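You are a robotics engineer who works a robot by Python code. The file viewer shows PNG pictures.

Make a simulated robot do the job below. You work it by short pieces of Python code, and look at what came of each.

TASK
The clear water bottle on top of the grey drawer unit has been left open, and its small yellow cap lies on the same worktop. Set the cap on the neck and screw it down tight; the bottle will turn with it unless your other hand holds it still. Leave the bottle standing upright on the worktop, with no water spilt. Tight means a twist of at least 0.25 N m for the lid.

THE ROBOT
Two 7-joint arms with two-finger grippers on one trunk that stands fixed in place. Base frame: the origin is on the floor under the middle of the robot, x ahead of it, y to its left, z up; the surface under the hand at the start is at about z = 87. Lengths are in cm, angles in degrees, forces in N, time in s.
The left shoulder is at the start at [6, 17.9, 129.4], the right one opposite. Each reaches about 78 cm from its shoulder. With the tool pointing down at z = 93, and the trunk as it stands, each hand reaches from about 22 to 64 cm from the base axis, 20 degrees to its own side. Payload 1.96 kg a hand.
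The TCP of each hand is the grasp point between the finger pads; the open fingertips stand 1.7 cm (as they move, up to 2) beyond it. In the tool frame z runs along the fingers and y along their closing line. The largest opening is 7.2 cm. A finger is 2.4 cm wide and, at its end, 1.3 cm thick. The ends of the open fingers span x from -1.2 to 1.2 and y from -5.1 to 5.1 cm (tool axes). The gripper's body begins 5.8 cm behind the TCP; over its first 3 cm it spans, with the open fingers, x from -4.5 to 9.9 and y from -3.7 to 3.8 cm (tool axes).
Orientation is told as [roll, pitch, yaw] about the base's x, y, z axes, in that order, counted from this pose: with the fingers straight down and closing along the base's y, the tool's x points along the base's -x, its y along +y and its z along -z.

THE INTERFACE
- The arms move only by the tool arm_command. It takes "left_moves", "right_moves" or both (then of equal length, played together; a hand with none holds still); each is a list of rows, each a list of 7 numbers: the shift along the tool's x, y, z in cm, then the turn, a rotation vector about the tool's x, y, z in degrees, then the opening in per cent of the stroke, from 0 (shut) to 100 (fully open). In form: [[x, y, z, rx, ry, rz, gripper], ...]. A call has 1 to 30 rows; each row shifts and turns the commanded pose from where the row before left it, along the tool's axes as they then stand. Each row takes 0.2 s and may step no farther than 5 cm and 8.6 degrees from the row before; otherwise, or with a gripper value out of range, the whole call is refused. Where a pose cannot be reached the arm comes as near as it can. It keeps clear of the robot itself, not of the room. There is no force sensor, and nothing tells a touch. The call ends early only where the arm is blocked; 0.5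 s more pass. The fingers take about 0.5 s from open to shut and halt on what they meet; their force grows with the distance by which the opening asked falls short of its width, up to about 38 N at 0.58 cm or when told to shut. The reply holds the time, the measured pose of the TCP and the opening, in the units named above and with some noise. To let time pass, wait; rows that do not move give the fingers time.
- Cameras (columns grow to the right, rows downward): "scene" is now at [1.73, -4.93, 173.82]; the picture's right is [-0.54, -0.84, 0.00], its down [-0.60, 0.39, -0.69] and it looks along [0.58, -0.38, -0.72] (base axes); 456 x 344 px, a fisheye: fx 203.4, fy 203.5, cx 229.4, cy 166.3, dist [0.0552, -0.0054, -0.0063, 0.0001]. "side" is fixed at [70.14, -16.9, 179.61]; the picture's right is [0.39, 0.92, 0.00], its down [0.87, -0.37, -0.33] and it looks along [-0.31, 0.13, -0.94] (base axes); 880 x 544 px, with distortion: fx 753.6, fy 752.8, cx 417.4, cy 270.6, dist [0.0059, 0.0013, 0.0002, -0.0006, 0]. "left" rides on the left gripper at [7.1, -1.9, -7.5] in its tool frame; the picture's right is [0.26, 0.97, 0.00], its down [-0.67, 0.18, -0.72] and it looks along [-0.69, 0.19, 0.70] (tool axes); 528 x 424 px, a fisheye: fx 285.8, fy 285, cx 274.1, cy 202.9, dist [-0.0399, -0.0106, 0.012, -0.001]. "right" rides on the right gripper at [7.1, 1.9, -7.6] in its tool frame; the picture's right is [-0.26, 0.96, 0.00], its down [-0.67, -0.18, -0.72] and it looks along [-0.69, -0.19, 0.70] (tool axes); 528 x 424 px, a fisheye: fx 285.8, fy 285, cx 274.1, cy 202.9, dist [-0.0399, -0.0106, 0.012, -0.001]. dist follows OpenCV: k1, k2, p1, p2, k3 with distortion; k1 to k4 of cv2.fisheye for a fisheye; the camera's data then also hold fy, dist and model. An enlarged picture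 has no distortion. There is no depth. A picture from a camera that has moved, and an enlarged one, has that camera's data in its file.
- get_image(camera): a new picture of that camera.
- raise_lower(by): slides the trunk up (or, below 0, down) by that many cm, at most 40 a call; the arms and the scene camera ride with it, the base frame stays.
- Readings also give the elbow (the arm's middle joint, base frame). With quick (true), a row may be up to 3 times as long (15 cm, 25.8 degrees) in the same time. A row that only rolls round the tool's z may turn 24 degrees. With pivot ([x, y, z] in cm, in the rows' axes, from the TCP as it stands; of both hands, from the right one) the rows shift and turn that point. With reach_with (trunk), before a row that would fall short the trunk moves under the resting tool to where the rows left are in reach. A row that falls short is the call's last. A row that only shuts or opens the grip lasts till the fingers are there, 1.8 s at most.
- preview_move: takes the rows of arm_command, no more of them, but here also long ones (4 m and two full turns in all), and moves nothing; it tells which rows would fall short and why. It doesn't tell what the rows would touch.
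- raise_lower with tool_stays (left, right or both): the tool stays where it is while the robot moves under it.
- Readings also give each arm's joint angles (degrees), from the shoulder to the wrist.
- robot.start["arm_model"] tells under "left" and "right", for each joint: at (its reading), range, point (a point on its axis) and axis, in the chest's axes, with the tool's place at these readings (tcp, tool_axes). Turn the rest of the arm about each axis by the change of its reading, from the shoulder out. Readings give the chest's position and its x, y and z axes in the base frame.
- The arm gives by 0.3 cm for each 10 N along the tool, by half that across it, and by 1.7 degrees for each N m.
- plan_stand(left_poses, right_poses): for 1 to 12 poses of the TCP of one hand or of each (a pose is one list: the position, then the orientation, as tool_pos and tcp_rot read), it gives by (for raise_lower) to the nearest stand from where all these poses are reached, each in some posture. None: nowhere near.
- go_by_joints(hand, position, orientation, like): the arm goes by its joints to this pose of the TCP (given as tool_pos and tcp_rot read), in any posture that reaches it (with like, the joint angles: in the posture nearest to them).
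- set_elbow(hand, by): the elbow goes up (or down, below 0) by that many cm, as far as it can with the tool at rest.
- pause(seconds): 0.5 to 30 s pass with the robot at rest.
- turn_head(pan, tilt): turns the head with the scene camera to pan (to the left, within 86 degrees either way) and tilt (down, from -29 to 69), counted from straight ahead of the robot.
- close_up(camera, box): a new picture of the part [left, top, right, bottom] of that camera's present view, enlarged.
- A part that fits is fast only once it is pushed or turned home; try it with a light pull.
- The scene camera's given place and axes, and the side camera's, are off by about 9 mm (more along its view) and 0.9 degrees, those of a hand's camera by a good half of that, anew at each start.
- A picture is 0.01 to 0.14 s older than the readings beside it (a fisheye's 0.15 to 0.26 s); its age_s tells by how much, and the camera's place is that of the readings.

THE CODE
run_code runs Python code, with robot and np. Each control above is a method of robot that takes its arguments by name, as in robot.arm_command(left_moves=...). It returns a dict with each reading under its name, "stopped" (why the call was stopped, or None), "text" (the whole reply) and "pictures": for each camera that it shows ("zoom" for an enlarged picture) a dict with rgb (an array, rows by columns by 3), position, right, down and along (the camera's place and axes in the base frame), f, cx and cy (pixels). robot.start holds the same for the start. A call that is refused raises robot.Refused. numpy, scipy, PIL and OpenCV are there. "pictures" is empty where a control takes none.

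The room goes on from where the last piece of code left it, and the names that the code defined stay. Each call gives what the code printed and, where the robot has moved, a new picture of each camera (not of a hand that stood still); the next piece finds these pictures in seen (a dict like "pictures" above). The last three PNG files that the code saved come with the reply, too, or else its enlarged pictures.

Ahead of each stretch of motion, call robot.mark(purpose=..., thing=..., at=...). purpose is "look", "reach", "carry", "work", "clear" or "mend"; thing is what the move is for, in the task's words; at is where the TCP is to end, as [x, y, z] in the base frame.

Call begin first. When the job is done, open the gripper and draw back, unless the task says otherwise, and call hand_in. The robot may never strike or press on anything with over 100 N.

Request:
begin()

```text
The code runs in /workdir/runs/start0.
t: 0.0
left_tool_pos: [34.03, 3.08, 121.68]
left_tcp_rot: [0.0, 0.1, 0.1]
left_grip_width: 7.19
left_joint angles: [-24.6, 1.4, 3.1, 124.8, -0.1, 53.8, 27.8]
left_elbow: [9.84, 15.86, 156.55]
right_tool_pos: [39.27, -24.88, 119.15]
right_tcp_rot: [0.0, 0.1, -0.1]
right_grip_width: 7.2
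right_joint angles: [13.0, 8.9, 1.2, 120.8, -0.3, 50.3, -11.6]
right_elbow: [13.42, -19.4, 155.59]
trunk travel left (down, up): [-83.9, 15.1]
chest position: [0.26, -0.05, 129.33]
chest axes: [[1.0, -0.0004, -0.0012], [0.0004, 1.0, 0.0005], [0.0012, -0.0005, 1.0]]
head pan, tilt: [-32.7, 45.9]
at 0 s; pictures: scene, right, left, side
```

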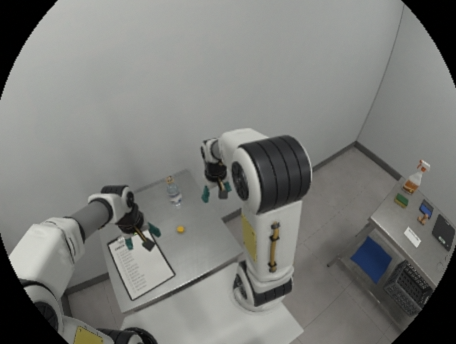

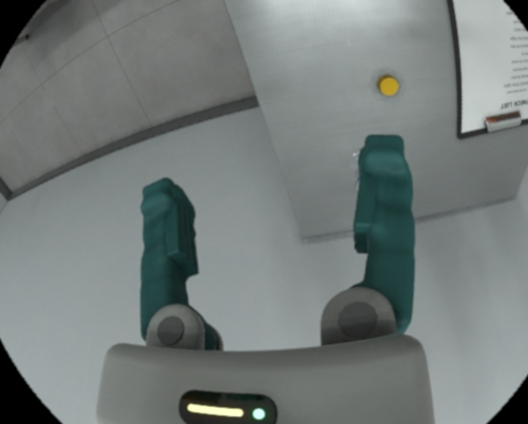

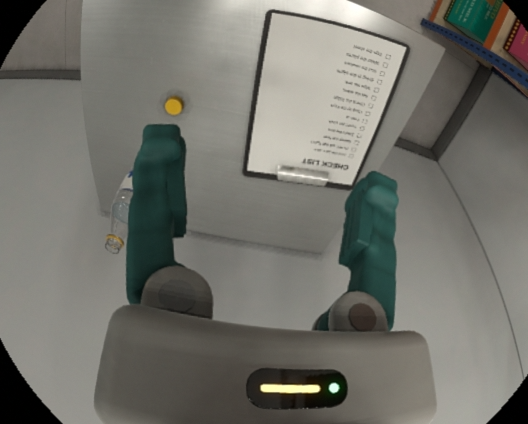

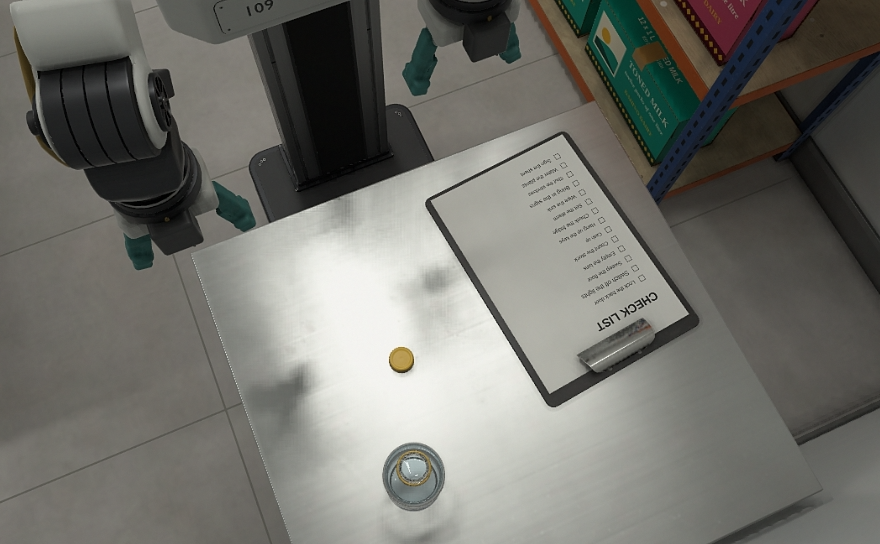

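```python
import numpy as np, cv2, json
from PIL import Image
print(robot.start.keys())
for k,v in robot.start.items():
    if k not in ('pictures',): print(k, v)
for k,p in robot.start['pictures'].items():
    print(k, {a:b for a,b in p.items() if a!='rgb'})
z1=robot.close_up(camera='side', box=[350,410,480,540])
z2=robot.close_up(camera='side', box=[360,320,440,400])
z3=robot.close_up(camera='scene', box=[140,165,215,245])
for z in (z1,z2,z3): print({a:b for a,b in z['pictures']['zoom'].items() if a!='rgb'}, z['pictures']['zoom']['rgb'].shape)
```

```text
dict_keys(['stopped', 'text', 't', 'left_tool_pos', 'left_tcp_rot', 'left_grip_width', 'left_joint angles', 'left_elbow', 'right_tool_pos', 'right_tcp_rot', 'right_grip_width', 'right_joint angles', 'right_elbow', 'trunk travel left (down, up)', 'chest position', 'chest axes', 'head pan, tilt', 'pictures', 'arm_model'])
stopped None
text t: 0.0
left_tool_pos: [34.03, 3.08, 121.68]
left_tcp_rot: [0.0, 0.1, 0.1]
left_grip_width: 7.19
left_joint angles: [-24.6, 1.4, 3.1, 124.8, -0.1, 53.8, 27.8]
left_elbow: [9.84, 15.86, 156.55]
right_tool_pos: [39.27, -24.88, 119.15]
right_tcp_rot: [0.0, 0.1, -0.1]
right_grip_width: 7.2
right_joint angles: [13.0, 8.9, 1.2, 120.8, -0.3, 50.3, -11.6]
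right_elbow: [13.42, -19.4, 155.59]
trunk travel left (down, up): [-83.9, 15.1]
chest position: [0.26, -0.05, 129.33]
chest axes: [[1.0, -0.0004, -0.0012], [0.0004, 1.0, 0.0005], [0.0012, -0.0005, 1.0]]
head pan, tilt: [-32.7, 45.9]
t 0.0
left_tool_pos [34.03, 3.08, 121.68]
left_tcp_rot [0.0, 0.1, 0.1]
left_grip_width 7.19
left_joint angles [-24.6, 1.4, 3.1, 124.8, -0.1, 53.8, 27.8]
left_elbow [9.84, 15.86, 156.55]
right_tool_pos [39.27, -24.88, 119.15]
right_tcp_rot [0.0, 0.1, -0.1]
right_grip_width 7.2
right_joint angles [13.0, 8.9, 1.2, 120.8, -0.3, 50.3, -11.6]
right_elbow [13.42, -19.4, 155.59]
trunk travel left (down, up) [-83.9, 15.1]
chest position [0.26, -0.05, 129.33]
chest axes [[1.0, -0.0004, -0.0012], [0.0004, 1.0, 0.0005], [0.0012, -0.0005, 1.0]]
head pan, tilt [-32.7, 45.9]
arm_model {'left': {'at': [-24.61, 1.41, 3.13, 124.82, -0.09, 53.76, 27.76], 'range': [[-129.0, 129.0], [-18.0, 155.0], [-147.0, 147.0], [2.0, 147.0], [-164.0, 164.0], [-115.0, 55.0], [-172.0, 172.0]], 'point': [[5.86, 17.92, -9.96], [5.85, 17.92, 0.04], [6.02, 17.84, 8.13], [9.48, 16.05, 26.94], [18.44, 11.34, 23.82], [33.65, 3.32, 11.26], [33.66, 3.32, 4.26]], 'axis': [[-0.0012, 0.0005, 1.0], [0.4164, 0.9092, 0.0], [-0.0212, 0.0097, -0.9997], [0.4654, 0.8851, -0.0013], [-0.7143, 0.3764, 0.59], [0.4662, 0.8847, 0.0], [-0.0013, 0.0007, 1.0]], 'slides': [False, False, False, False, False, False, False], 'tcp': [33.67, 3.31, -7.54], 'tool_axes': [[-1.0, 0.0004, -0.0013], [0.0004, 1.0, -0.0007], [0.0013, -0.0007, -1.0]]}, 'right': {'at': [12.98, 8.86, 1.22, 120.83, -0.29, 50.31, -11.57], 'range': [[-129.0, 129.0], [-18.0, 155.0], [-147.0, 147.0], [2.0, 147.0], [-164.0, 164.0], [-115.0, 55.0], [-172.0, 172.0]], 'point': [[5.86, -17.79, -9.94], [5.85, -17.79, 0.06], [7.05, -18.06, 8.06], [13.21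, -19.4, 26.2], [22.93, -21.41, 22.48], [38.99, -24.72, 8.9], [39.0, -24.73, 1.9]], 'axis': [[0.0012, -0.0005, -1.0], [0.2245, 0.9745, -0.0003], [0.149, -0.0341, 0.9883], [0.204, 0.979, 0.003], [0.7545, -0.1553, -0.6377], [0.2009, 0.9796, -0.0009], [0.0011, -0.0011, -1.0]], 'slides': [False, False, False, False, False, False, False], 'tcp': [39.01, -24.74, -9.9], 'tool_axes': [[-1.0, 0.0003, -0.0011], [0.0003, 1.0, -0.0011], [0.0011, -0.0011, -1.0]]}}
scene {'position': array([  1.73,  -4.93, 173.82]), 'right': array([-5.409e-01, -8.411e-01,  2.000e-04]), 'down': array([-0.6049,  0.3888, -0.6949]), 'along': array([ 0.5844, -0.376 , -0.7191]), 'f': 203.4, 'cx': 229.4, 'cy': 166.3, 'fy': 203.5, 'dist': array([ 0.0552, -0.0054, -0.0063,  0.0001]), 'model': 'fisheye', 'age_s': 0.252}
right {'position': array([ 32.2 , -22.87, 126.94]), 'right': array([ 0.2611,  0.9653, -0.0016]), 'down': array([ 0.6741, -0.1813,  0.7161]), 'along': array([ 0.6909, -0.188 , -0.6981]), 'f': 285.8, 'cx': 274.1, 'cy': 202.9, 'fy': 285.0, 'dist': array([-0.0399, -0.0106,  0.012 , -0.001 ]), 'model': 'fisheye', 'age_s': 0.209}
left {'position': array([ 26.83,   1.2 , 129.16]), 'right': array([-0.2602,  0.9656,  0.0011]), 'down': array([0.6762, 0.1814, 0.7141]), 'along': array([ 0.6893,  0.1865, -0.7   ]), 'f': 285.8, 'cx': 274.1, 'cy': 202.9, 'fy': 285.0, 'dist': array([-0.0399, -0.0106,  0.012 , -0.001 ]), 'model': 'fisheye', 'age_s': 0.212}
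side {'position': array([ 70.14, -16.9 , 179.61]), 'right': array([0.3892, 0.9212, 0.    ]), 'down': array([ 0.8689, -0.3671, -0.3321]), 'along': array([-0.3059,  0.1293, -0.9432]), 'f': 753.6, 'cx': 417.4, 'cy': 270.6, 'fy': 752.8, 'dist': array([ 0.0059,  0.0013,  0.0002, -0.0006,  0.    ]), 'model': 'radial', 'age_s': 0.112}
{'position': array([ 70.14, -16.9 , 179.61]), 'right': array([0.3892, 0.9212, 0.    ]), 'down': array([ 0.8689, -0.3671, -0.3321]), 'along': array([-0.3059,  0.1293, -0.9432]), 'f': 3143.1, 'cx': 449.9, 'cy': -581.7, 'age_s': 0.112} (542, 880, 3)
{'position': array([ 70.14, -16.9 , 179.61]), 'right': array([0.3892, 0.9212, 0.    ]), 'down': array([ 0.8689, -0.3671, -0.3321]), 'along': array([-0.3059,  0.1293, -0.9432]), 'f': 5098.0, 'cx': 557.6, 'cy': -334.4, 'age_s': 0.112} (542, 880, 3)
{'position': array([  1.73,  -4.93, 173.82]), 'right': array([-5.409e-01, -8.411e-01,  2.000e-04]), 'down': array([-0.6049,  0.3888, -0.6949]), 'along': array([ 0.5844, -0.376 , -0.7191]), 'f': 1048.3, 'cx': 520.0, 'cy': 6.8, 'age_s': 0.252} (456, 456, 3)
at 0 s; pictures: 002_zoom.png, 003_zoom.png, 004_zoom.png
```

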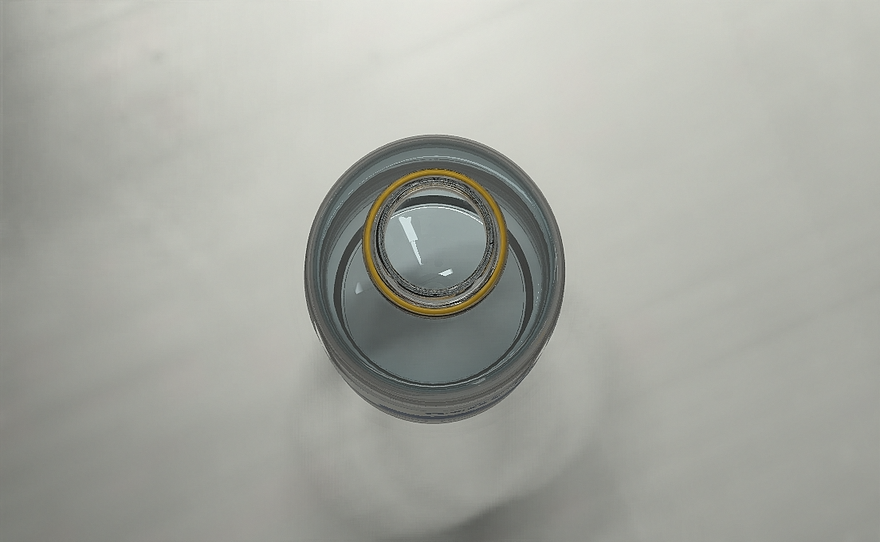

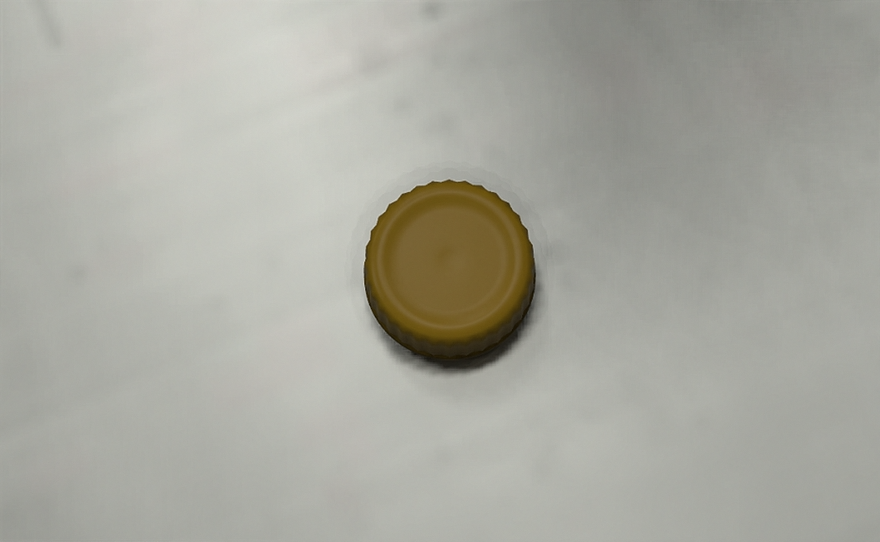

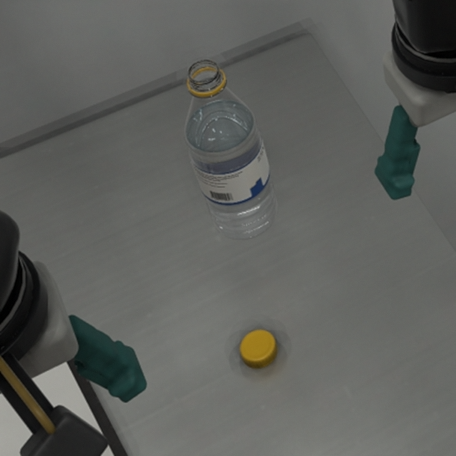

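```python
Z={}
Z['side_b']=z1['pictures']['zoom'];Z['side_c']=z2['pictures']['zoom'];Z['scene']=z3['pictures']['zoom']
Z['left_b']=robot.close_up(camera='left', box=[80,160,180,270])['pictures']['zoom']
Z['left_c']=robot.close_up(camera='left', box=[144,76,204,136])['pictures']['zoom']
Z['right_c']=robot.close_up(camera='right', box=[358,56,418,116])['pictures']['zoom']
def ray(p,u,v):
    if 'dist' in p and p.get('model')=='fisheye':
        K=np.array([[p['f'],0,p['cx']],[0,p['fy'],p['cy']],[0,0,1.]])
        x,y=cv2.fisheye.undistortPoints(np.array([[[u,v]]],float),K,np.array(p['dist'],float))[0,0]
    elif 'dist' in p:
        K=np.array([[p['f'],0,p['cx']],[0,p['fy'],p['cy']],[0,0,1.]])
        x,y=cv2.undistortPoints(np.array([[[u,v]]],float),K,np.array(p['dist'],float))[0,0]
    else:
        x=(u-p['cx'])/p['f'];y=(v-p['cy'])/p.get('fy',p['f'])
    d=x*np.array(p['right'])+y*np.array(p['down'])+np.array(p['along'])
    return np.array(p['position'],float),d/np.linalg.norm(d)
def tri(rs):
    A=np.zeros((3,3));b=np.zeros(3)
    for o,d in rs:
        M=np.eye(3)-np.outer(d,d);A+=M;b+=M@o
    X=np.linalg.solve(A,b)
    return X,[round(float(np.linalg.norm(np.cross(X-o,d))),2) for o,d in rs]
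def onz(r,z):
    o,d=r;return o+d*(z-o[2])/d[2]
def proj(p,X):
    v=np.array(X,float)-p['position'];c=np.array([v@p['right'],v@p['down'],v@p['along']])
    if 'dist' in p:
        K=np.array([[p['f'],0,p['cx']],[0,p['fy'],p['cy']],[0,0,1.]])
        if p.get('model')=='fisheye':
            return cv2.fisheye.projectPoints(c.reshape(1,1,3),np.zeros(3),np.zeros(3),K,np.array(p['dist'],float))[0].ravel()
        return cv2.projectPoints(c.reshape(1,1,3),np.zeros(3),np.zeros(3),K,np.array(p['dist'],float))[0].ravel()
    return np.array([p['cx']+p['f']*c[0]/c[2],p['cy']+p['f']*c[1]/c[2]])
for k in Z: print(k,{a:b for a,b in Z[k].items() if a!='rgb'},Z[k]['rgb'].shape)
```

```text
side_b {'position': array([ 70.14, -16.9 , 179.61]), 'right': array([0.3892, 0.9212, 0.    ]), 'down': array([ 0.8689, -0.3671, -0.3321]), 'along': array([-0.3059,  0.1293, -0.9432]), 'f': 3143.1, 'cx': 449.9, 'cy': -581.7, 'age_s': 0.112} (542, 880, 3)
side_c {'position': array([ 70.14, -16.9 , 179.61]), 'right': array([0.3892, 0.9212, 0.    ]), 'down': array([ 0.8689, -0.3671, -0.3321]), 'along': array([-0.3059,  0.1293, -0.9432]), 'f': 5098.0, 'cx': 557.6, 'cy': -334.4, 'age_s': 0.112} (542, 880, 3)
scene {'position': array([  1.73,  -4.93, 173.82]), 'right': array([-5.409e-01, -8.411e-01,  2.000e-04]), 'down': array([-0.6049,  0.3888, -0.6949]), 'along': array([ 0.5844, -0.376 , -0.7191]), 'f': 1048.3, 'cx': 520.0, 'cy': 6.8, 'age_s': 0.252} (456, 456, 3)
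left_b {'position': array([ 26.83,   1.2 , 129.16]), 'right': array([-0.2602,  0.9656,  0.0011]), 'down': array([0.6762, 0.1814, 0.7141]), 'along': array([ 0.6893,  0.1865, -0.7   ]), 'f': 1031.9, 'cx': 882.0, 'cy': 207.0, 'age_s': 0.212} (528, 528, 3)
left_c {'position': array([ 26.83,   1.2 , 129.16]), 'right': array([-0.2602,  0.9656,  0.0011]), 'down': array([0.6762, 0.1814, 0.7141]), 'along': array([ 0.6893,  0.1865, -0.7   ]), 'f': 1852.7, 'cx': 1002.6, 'cy': 981.7, 'age_s': 0.212} (528, 528, 3)
right_c {'position': array([ 32.2 , -22.87, 126.94]), 'right': array([ 0.2611,  0.9653, -0.0016]), 'down': array([ 0.6741, -0.1813,  0.7161]), 'along': array([ 0.6909, -0.188 , -0.6981]), 'f': 1636.6, 'cx': -513.6, 'cy': 1063.5, 'age_s': 0.209} (528, 528, 3)
at 0 s; pictures: 005_zoom.png, 006_zoom.png, 007_zoom.png
```

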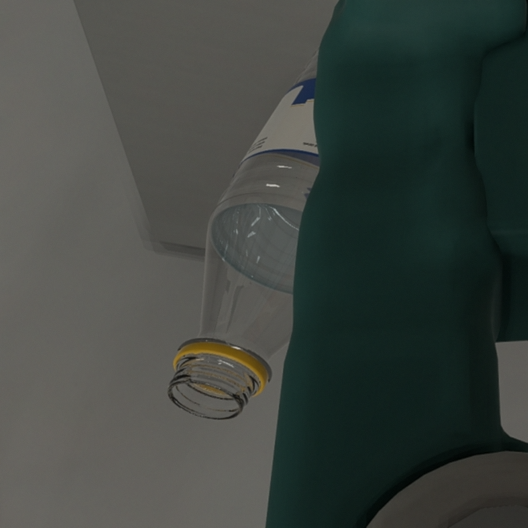

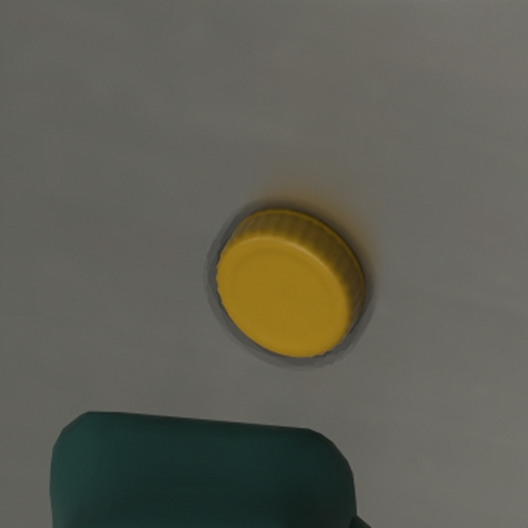

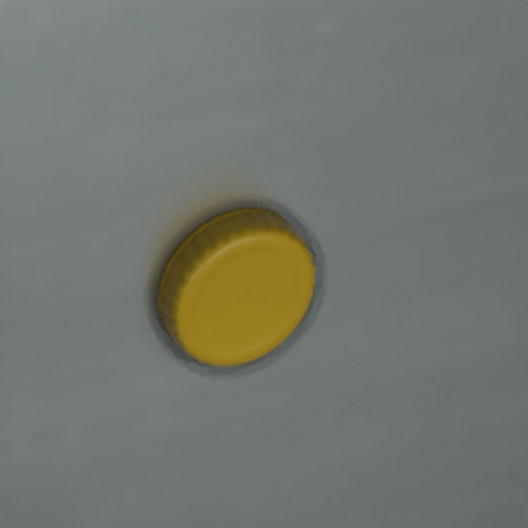

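```python
rc={'side':ray(Z['side_c'],449,260),'scene':ray(Z['scene'],258,345.5),'left':ray(Z['left_c'],283,297),'right':ray(Z['right_c'],245,298)}
print('cap',tri(list(rc.values())))
for a in rc:
    for b in rc:
        if a<b: print(a,b,tri([rc[a],rc[b]]))
for a in rc: print(a,onz(rc[a],88.3))
rb={'side':ray(Z['side_b'],435,235),'scene':ray(Z['scene'],204,70.5),'left':ray(Z['left_b'],205.5,398)}
print('mouth',tri(list(rb.values())))
for a in rb:
    for b in rb:
        if a<b: print(a,b,tri([rb[a],rb[b]]))
# cap dia
X,_=tri(list(rc.values()))
d=(X-Z['side_c']['position'])@Z['side_c']['along'];print('capdia',171*d/5098)
X,_=tri(list(rb.values()))
d=(X-Z['side_b']['position'])@Z['side_b']['along'];print('neck',118*d/3143,'ring',144*d/3143,'body',260*(d+7)/3143)
```

```text
cap (array([50.33409433, -9.7295788 , 87.38657441]), [0.91, 1.23, 0.17, 0.79])
scene side (array([50.08036641, -9.6005781 , 86.4886915 ]), [0.97, 0.97])
left side (array([ 50.23831158, -10.27030361,  87.14650472]), [0.36, 0.36])
left scene (array([46.88051152, -8.37192574, 92.95926684]), [0.21, 0.21])
left right (array([50.67979943, -9.84820203, 87.48202344]), [0.43, 0.43])
right side (array([ 50.43206638, -10.51318597,  89.12987192]), [0.24, 0.24])
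right scene (array([52.34084212, -8.67984497, 83.79203036]), [0.54, 0.54])
side [ 50.34387556 -10.68128637  88.3       ]
scene [49.23079874 -8.57004794 88.3       ]
left [49.72992853 -9.62940816 88.3       ]
right [ 50.76232898 -10.00336783  88.3       ]
mouth (array([ 64.27755514, -14.31833082, 107.23681072]), [0.51, 0.77, 0.35])
scene side (array([ 64.41241632, -14.23134202, 106.56129989]), [0.58, 0.58])
left side (array([ 64.44217006, -14.70861671, 107.42291922]), [0.13, 0.13])
left scene (array([ 62.21155021, -13.47428702, 108.85917942]), [0.17, 0.17])
capdia 3.152024988420173
neck 2.6426865455196 ring 3.224973411481546 body 6.401933247592731
at 0 s; pictures: none, as the robot has not moved
```

```python
S=robot.start['pictures']
for nm,uv in {'tbl1':(192,253),'tbl2':(595,101),'tbl3':(822,490),'cb1':(426,203),'cb2':(565,131),'cb3':(699,321),'cb4':(553,407),'clip':(617,350)}.items():
    print(nm,onz(ray(S['side'],*uv),86.8).round(1))
Z['scene_b']=robot.close_up(camera='scene', box=[152,170,196,214])['pictures']['zoom']
Z['rf1']=robot.close_up(camera='right', box=[110,160,230,290])['pictures']['zoom']
Z['rf2']=robot.close_up(camera='right', box=[320,120,450,270])['pictures']['zoom']
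```

```text
tbl1 [ 26.2 -30.5  86.8]
tbl2 [26.3 29.  86.8]
tbl3 [84.  29.2 86.8]
cb1 [31.6  0.7 86.8]
cb2 [29.  22.9 86.8]
cb3 [60.3 26.3 86.8]
cb4 [62.9  4.2 86.8]
clip [59.6 14.8 86.8]
at 0 s; pictures: 008_zoom.png, 009_zoom.png, 010_zoom.png
```

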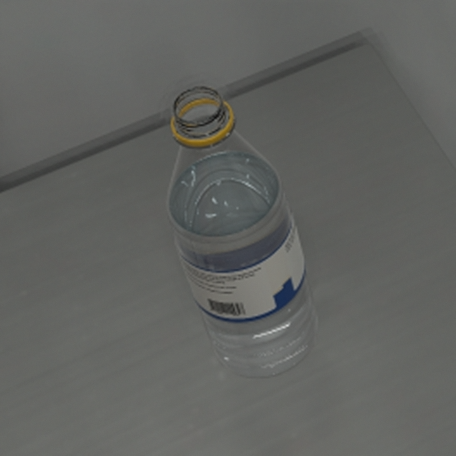

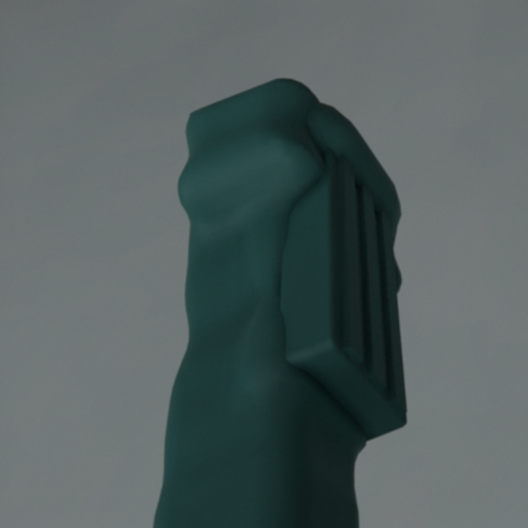

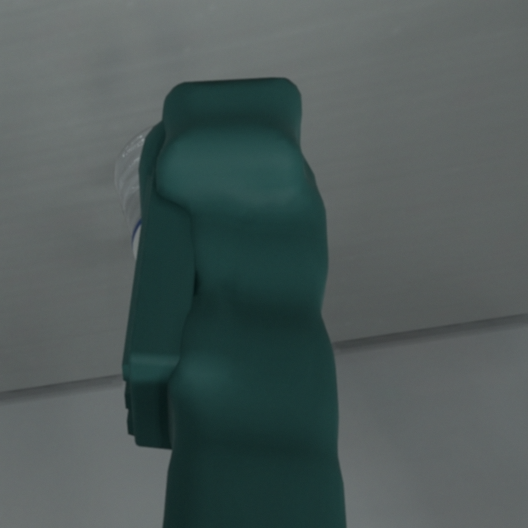

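```python
from scipy.spatial.transform import Rotation as Ro, Slerp
R0=np.diag([-1.,1,-1])
def Rrpy(rpy): return Ro.from_euler('xyz',rpy,degrees=True).as_matrix()@R0
def rpyR(R): return Ro.from_matrix(R@R0.T).as_euler('xyz',degrees=True)
st=robot.start
Pr=np.array(st['right_tool_pos']);Rr=Rrpy(st['right_tcp_rot'])
def toolray(p,u,v,P,R):
    o,d=ray(p,u,v);return R.T@(o-P),R.T@d
def onax(r,ax,val):
    o,d=r;return o+d*(val-o[ax])/d[ax]
for uv in [(333,345),(406,425),(336,155),(393,222),(285,80),(320,103),(400,215)]:
    print(uv,onax(toolray(Z['rf1'],*uv,Pr,Rr),1,-3.6).round(2))
for uv in [(123,368),(133,443),(143,150),(165,95)]:
    print(uv,onax(toolray(Z['rf2'],*uv,Pr,Rr),1,3.6).round(2))
# bottle profile from the scene zoom
p=Z['scene_b']
M=onz(ray(p,198.5,107),107.0);print('mouth',M)
def circ(c,r,n=72): 
    t=np.linspace(0,2*np.pi,n);return np.c_[c[0]+r*np.cos(t),c[1]+r*np.sin(t),np.full(n,c[2])]
def draw(p,circs,name,s=2,gain=1.5):
    im=np.clip(cv2.resize(p['rgb'],None,fx=s,fy=s,interpolation=cv2.INTER_CUBIC)*float(gain),0,255).astype(np.uint8)
    for c,r,col in circs:
        for X in circ(c,r):
            u=(proj(p,X)+.5)*s-.5;cv2.circle(im,(int(round(u[0])),int(round(u[1]))),1,col,-1)
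    Image.fromarray(im).save(name)
draw(p,[((M[0],M[1],107),1.32,(255,0,0)),((M[0],M[1],105.4),1.6,(255,0,0)),((M[0],M[1],100),3.15,(0,255,0)),((M[0],M[1],97),3.15,(0,255,255)),((M[0],M[1],93),3.15,(255,0,255)),((M[0],M[1],87),2.9,(255,255,0))],'o1.png')
```

```text
(333, 345) [-0.15 -3.6  -2.09]
(406, 425) [-1.81 -3.6  -2.09]
(336, 155) [ 0.72 -3.6  -0.17]
(393, 222) [-0.59 -3.6  -0.04]
(285, 80) [ 1.8  -3.6  -0.12]
(320, 103) [ 1.23 -3.6   0.15]
(400, 215) [-0.68 -3.6   0.15]
(123, 368) [-10.77   3.6    5.86]
(133, 443) [-13.44   3.6    5.28]
(143, 150) [-0.15  3.6   1.29]
(165, 95) [ 1.68  3.6  -0.16]
mouth [ 63.93909786 -13.51373737 107.        ]
at 0 s; pictures: o1.png
```

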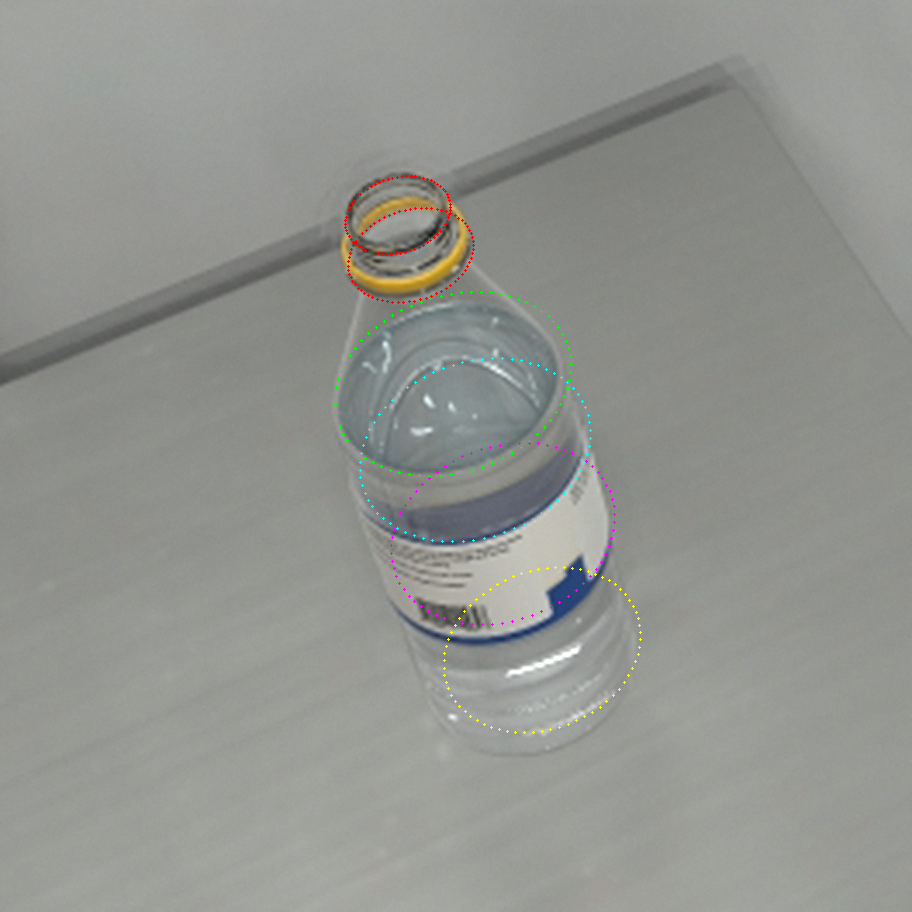

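```python
Z['lf1']=robot.close_up(camera='left', box=[100,110,230,260])['pictures']['zoom']
Z['lf2']=robot.close_up(camera='left', box=[305,155,425,285])['pictures']['zoom']
def show(ps,name,s=2,gain=2.2,grid=50):
    ims=[]
    for p in ps:
        im=np.clip(cv2.resize(p['rgb'],None,fx=s,fy=s,interpolation=cv2.INTER_CUBIC)*float(gain),0,255).astype(np.uint8)
        if grid:
            for u in range(0,p['rgb'].shape[1],grid):
                cv2.putText(im,str(u),(int(u*s)+2,12),0,0.4,(255,255,0),1)
                for v in range(0,p['rgb'].shape[0],grid):
                    cv2.drawMarker(im,(int(u*s),int(v*s)),(255,255,0),cv2.MARKER_CROSS,5,1)
            for v in range(0,p['rgb'].shape[0],grid): cv2.putText(im,str(v),(2,int(v*s)+12),0,0.4,(255,255,0),1)
        ims.append(im)
    Image.fromarray(np.hstack(ims)).save(name)
show([Z['rf1'],Z['rf2']],'o1.png',s=1.5)
show([Z['lf1'],Z['lf2']],'o2.png',s=1.5)
```

```text
at 0 s; pictures: o1.png, o2.png
```

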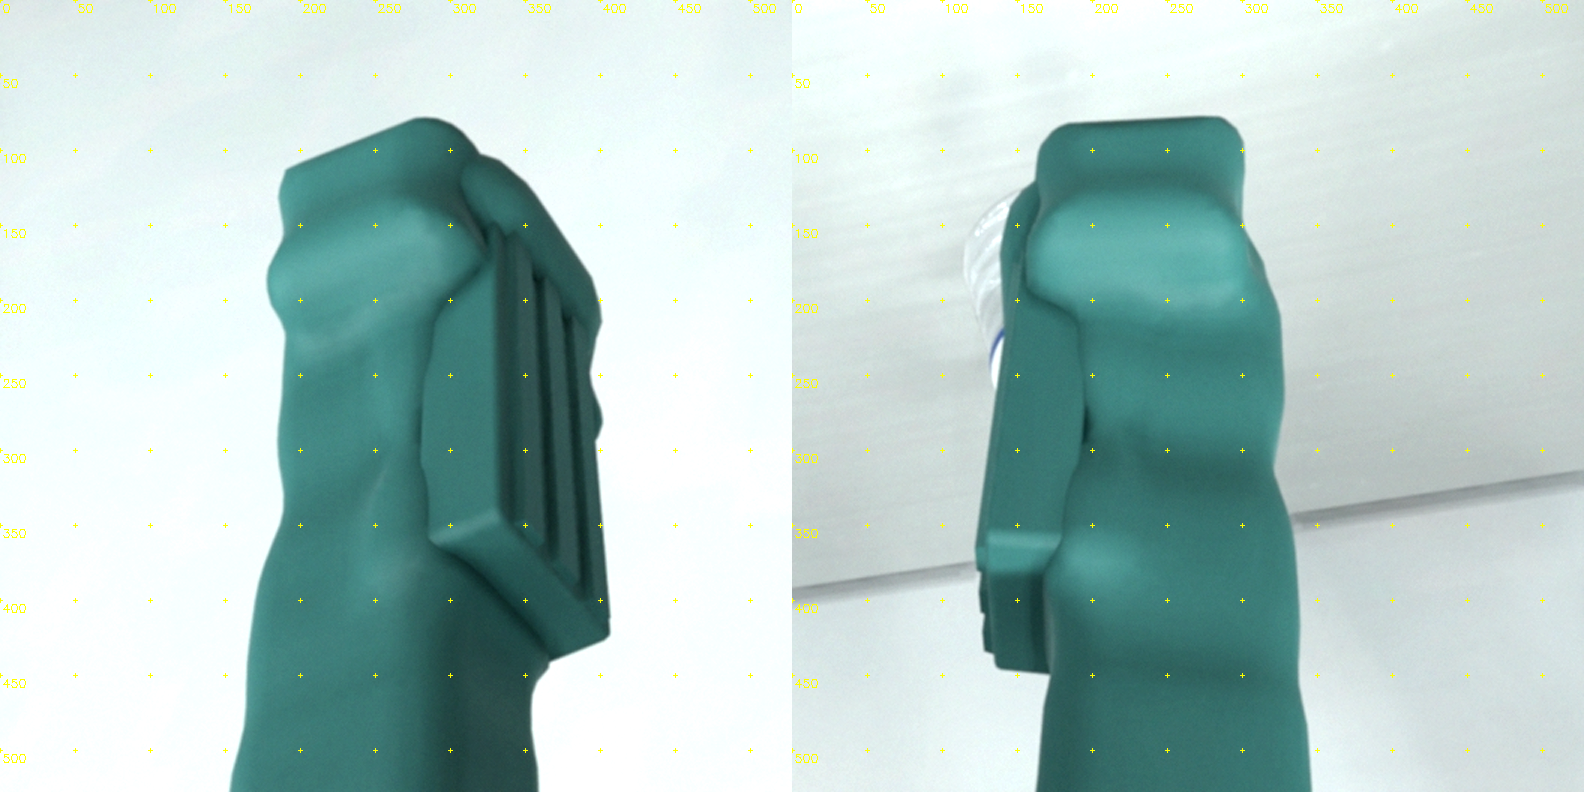

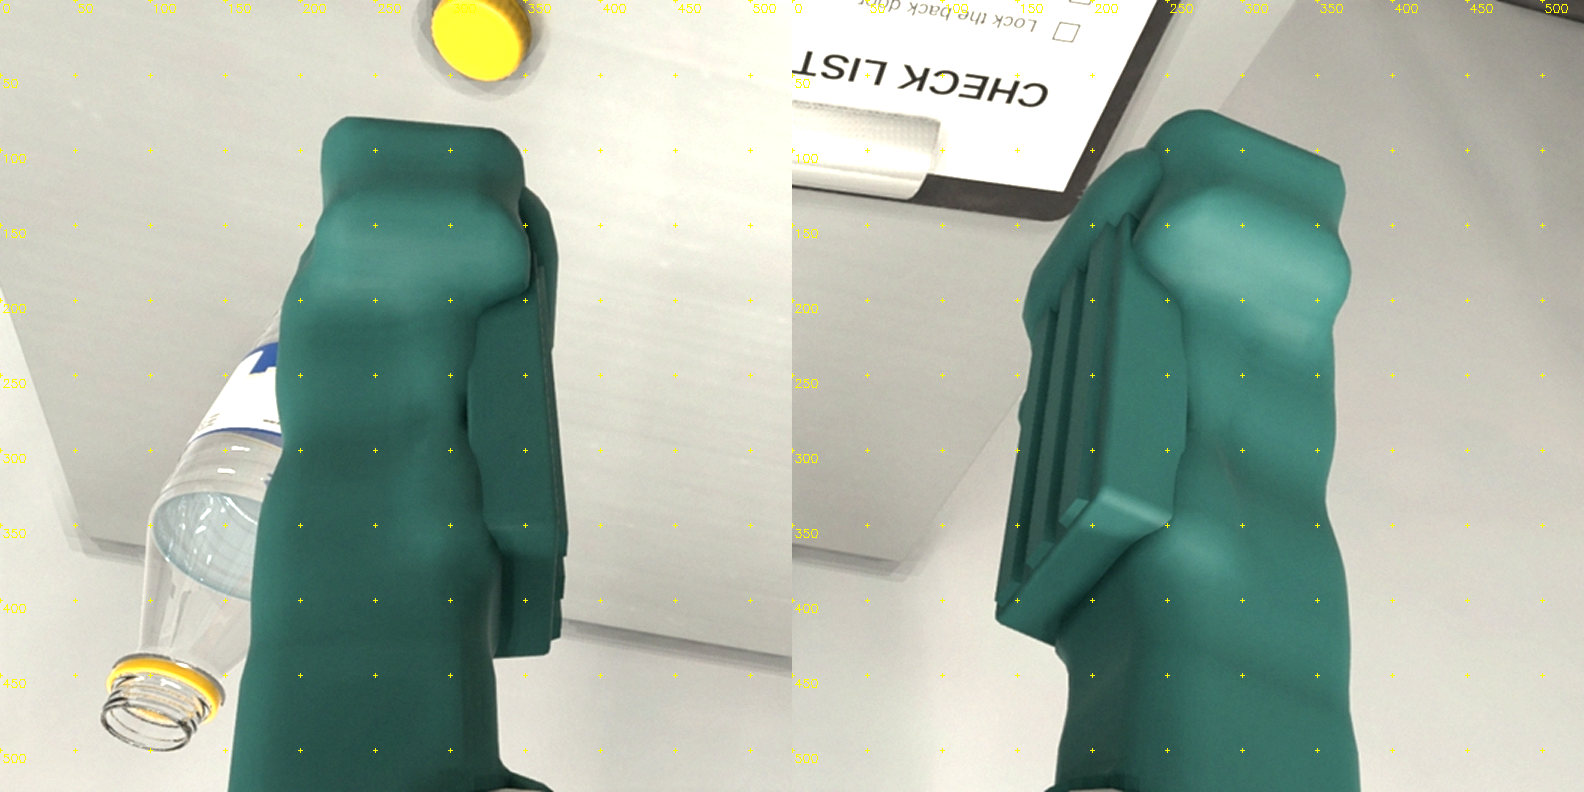

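```python
Pl=np.array(st['left_tool_pos']);Rl=Rrpy(st['left_tcp_rot'])
def sym(pa,ua,pb,ub,P,R,h):
    a=toolray(pa,*ua,P,R);b=toolray(pb,*ub,P,R)
    return tri([(a[0]+[0,h,0],a[1]),(b[0]-[0,h,0],b[1])])
for h in (3.6,3.7):
    print(h)
    print('R near',sym(Z['rf1'],(333,343),Z['rf2'],(130,360),Pr,Rr,h))
    print('R far ',sym(Z['rf1'],(406,424),Z['rf2'],(136,446),Pr,Rr,h))
    print('L near',sym(Z['lf1'],(370,350),Z['lf2'],(207,330),Pl,Rl,h))
    print('L far ',sym(Z['lf1'],(366,436),Z['lf2'],(136,413),Pl,Rl,h))
print('tip outer R',sym(Z['rf1'],(190,113),Z['rf2'],(298,78),Pr,Rr,5.1))
print('tip outer L',sym(Z['lf1'],(218,78),Z['lf2'],(365,109),Pl,Rl,5.1))
print('tip inner R',sym(Z['rf1'],(285,77),Z['rf2'],(178,83),Pr,Rr,3.9))
print('tip inner L',sym(Z['lf1'],(333,86),Z['lf2'],(268,73),Pl,Rl,3.9))
print(toolray(Z['rf1'],0,0,Pr,Rr)[0],toolray(Z['lf1'],0,0,Pl,Rl)[0])
```

```text
3.6
R near (array([-1.14242858, -0.75724083, -1.33212901]), [0.04, 0.04])
R far  (array([-3.06591052, -0.77824418, -1.32545078]), [0.04, 0.04])
L near (array([-1.01657759,  0.44531993, -0.41183064]), [0.04, 0.04])
L far  (array([-2.95576447,  0.43980181, -0.35344578]), [0.05, 0.05])
3.7
R near (array([-1.37102611, -0.83376578, -1.15308697]), [0.04, 0.04])
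R far  (array([-3.34793811, -0.85535256, -1.14622323]), [0.04, 0.04])
L near (array([-1.24526904,  0.509563  , -0.21584214]), [0.04, 0.04])
L far  (array([-3.23832221,  0.5038916 , -0.15583548]), [0.05, 0.05])
tip outer R (array([ 1.35152712, -0.0326136 ,  0.18987472]), [0.07, 0.07])
tip outer L (array([ 1.51347961, -0.10156213,  0.9781113 ]), [0.04, 0.04])
tip inner R (array([ 1.46018613, -0.04696814,  0.37015467]), [0.03, 0.03])
tip inner L (array([ 1.61400893, -0.10167031,  1.13942495]), [0.06, 0.06])
[ 7.08708268  1.99765747 -7.77764256] [ 7.21631434 -1.86743077 -7.46741654]
at 0 s; pictures: none, as the robot has not moved
```

```python
Z['s_rh']=robot.close_up(camera='side', box=[100,160,270,280])['pictures']['zoom']
Z['s_lh']=robot.close_up(camera='side', box=[385,0,545,105])['pictures']['zoom']
Z['c_rh']=robot.close_up(camera='scene', box=[190,160,245,215])['pictures']['zoom']
Z['c_lh']=robot.close_up(camera='scene', box=[112,205,172,265])['pictures']['zoom']
show([Z['s_rh']],'o1.png',s=1.5,gain=1.5)
show([Z['s_lh']],'o2.png',s=1.5,gain=1.5)
show([Z['c_rh'],Z['c_lh']],'o3.png',s=1.5,gain=1.8)
```

```text
at 0 s; pictures: o1.png, o2.png, o3.png
```

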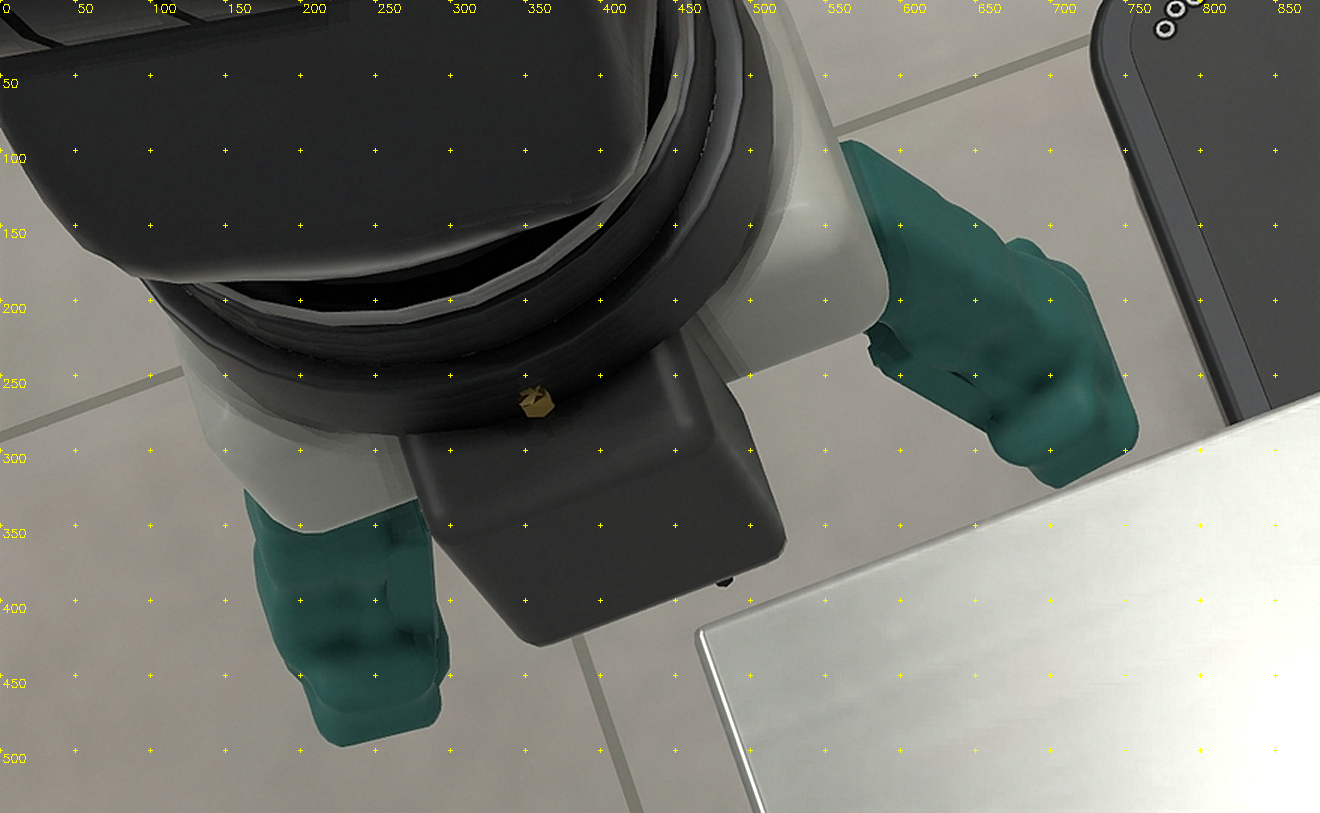

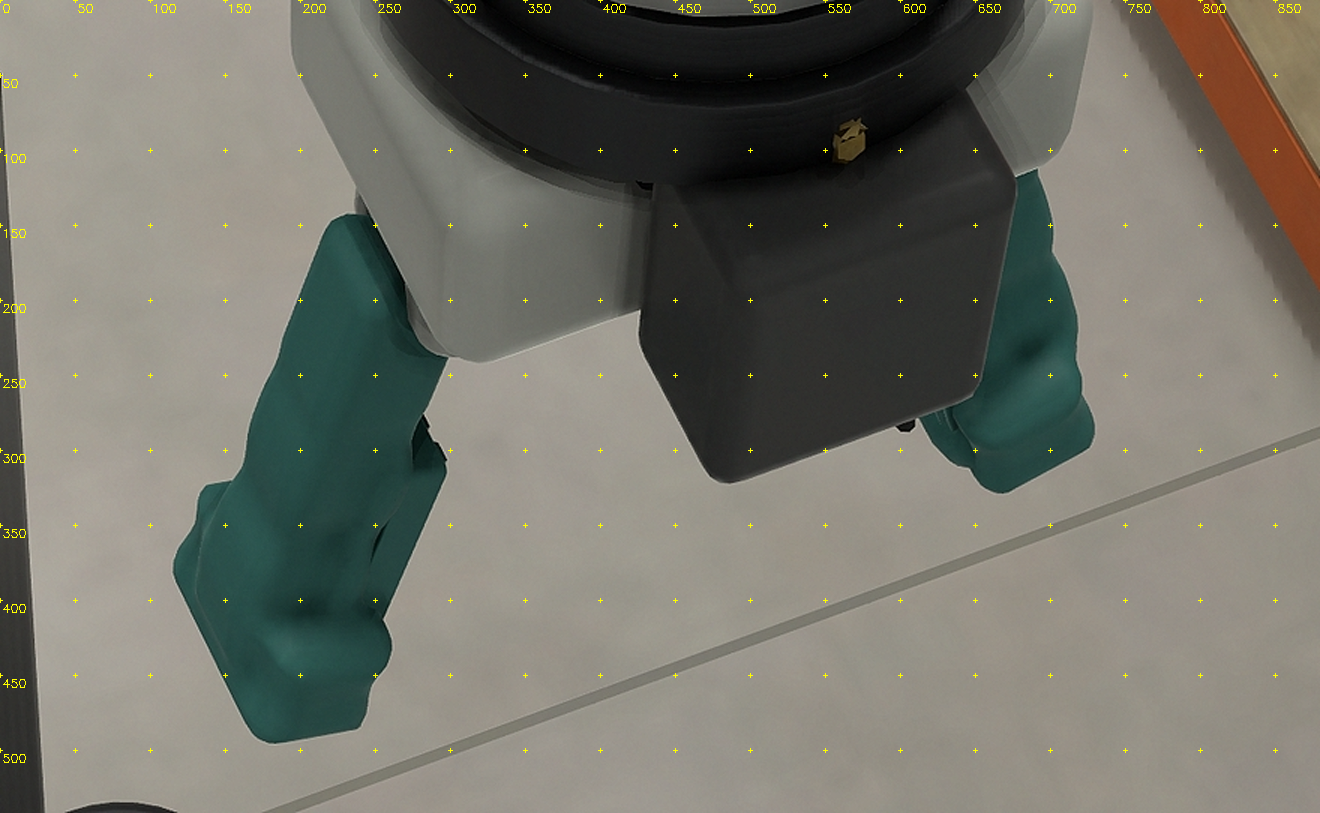

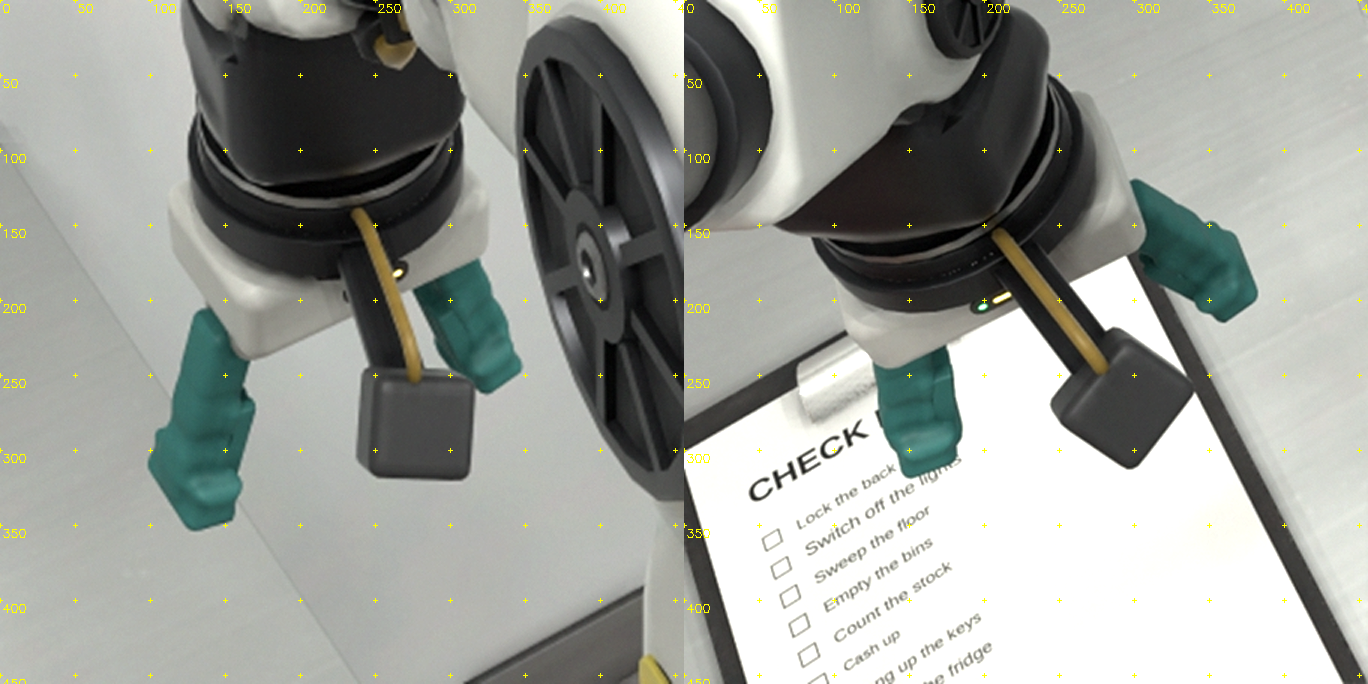

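```python
for i in range(3):
    g=robot.get_image(camera='right');print({k:v for k,v in g.items() if k not in('pictures',)}, g['pictures']['right']['position'],g['pictures']['right']['along'])
Z['s_cb']=robot.close_up(camera='side', box=[410,115,720,420])['pictures']['zoom']
Z['l_cb']=robot.close_up(camera='left', box=[232,0,422,200])['pictures']['zoom']
Z['r_cb']=robot.close_up(camera='right', box=[420,20,528,150])['pictures']['zoom']
Z['c_cb']=robot.close_up(camera='scene', box=[100,225,185,310])['pictures']['zoom']
show([Z['s_cb']],'o1.png',s=1.8,gain=1.2)
show([Z['l_cb'],Z['r_cb']],'o2.png',s=1.6,gain=1.5)
show([Z['c_cb']],'o3.png',s=2,gain=1.3)
```

```text
{'stopped': None, 'text': 'taken', 'taken': ''} [ 32.2  -22.87 126.94] [ 0.6909 -0.188  -0.6981]
{'stopped': None, 'text': 'taken', 'taken': ''} [ 32.2  -22.87 126.94] [ 0.6909 -0.188  -0.6981]
{'stopped': None, 'text': 'taken', 'taken': ''} [ 32.2  -22.87 126.94] [ 0.6909 -0.188  -0.6981]
at 0 s; pictures: o1.png, o2.png, o3.png
```

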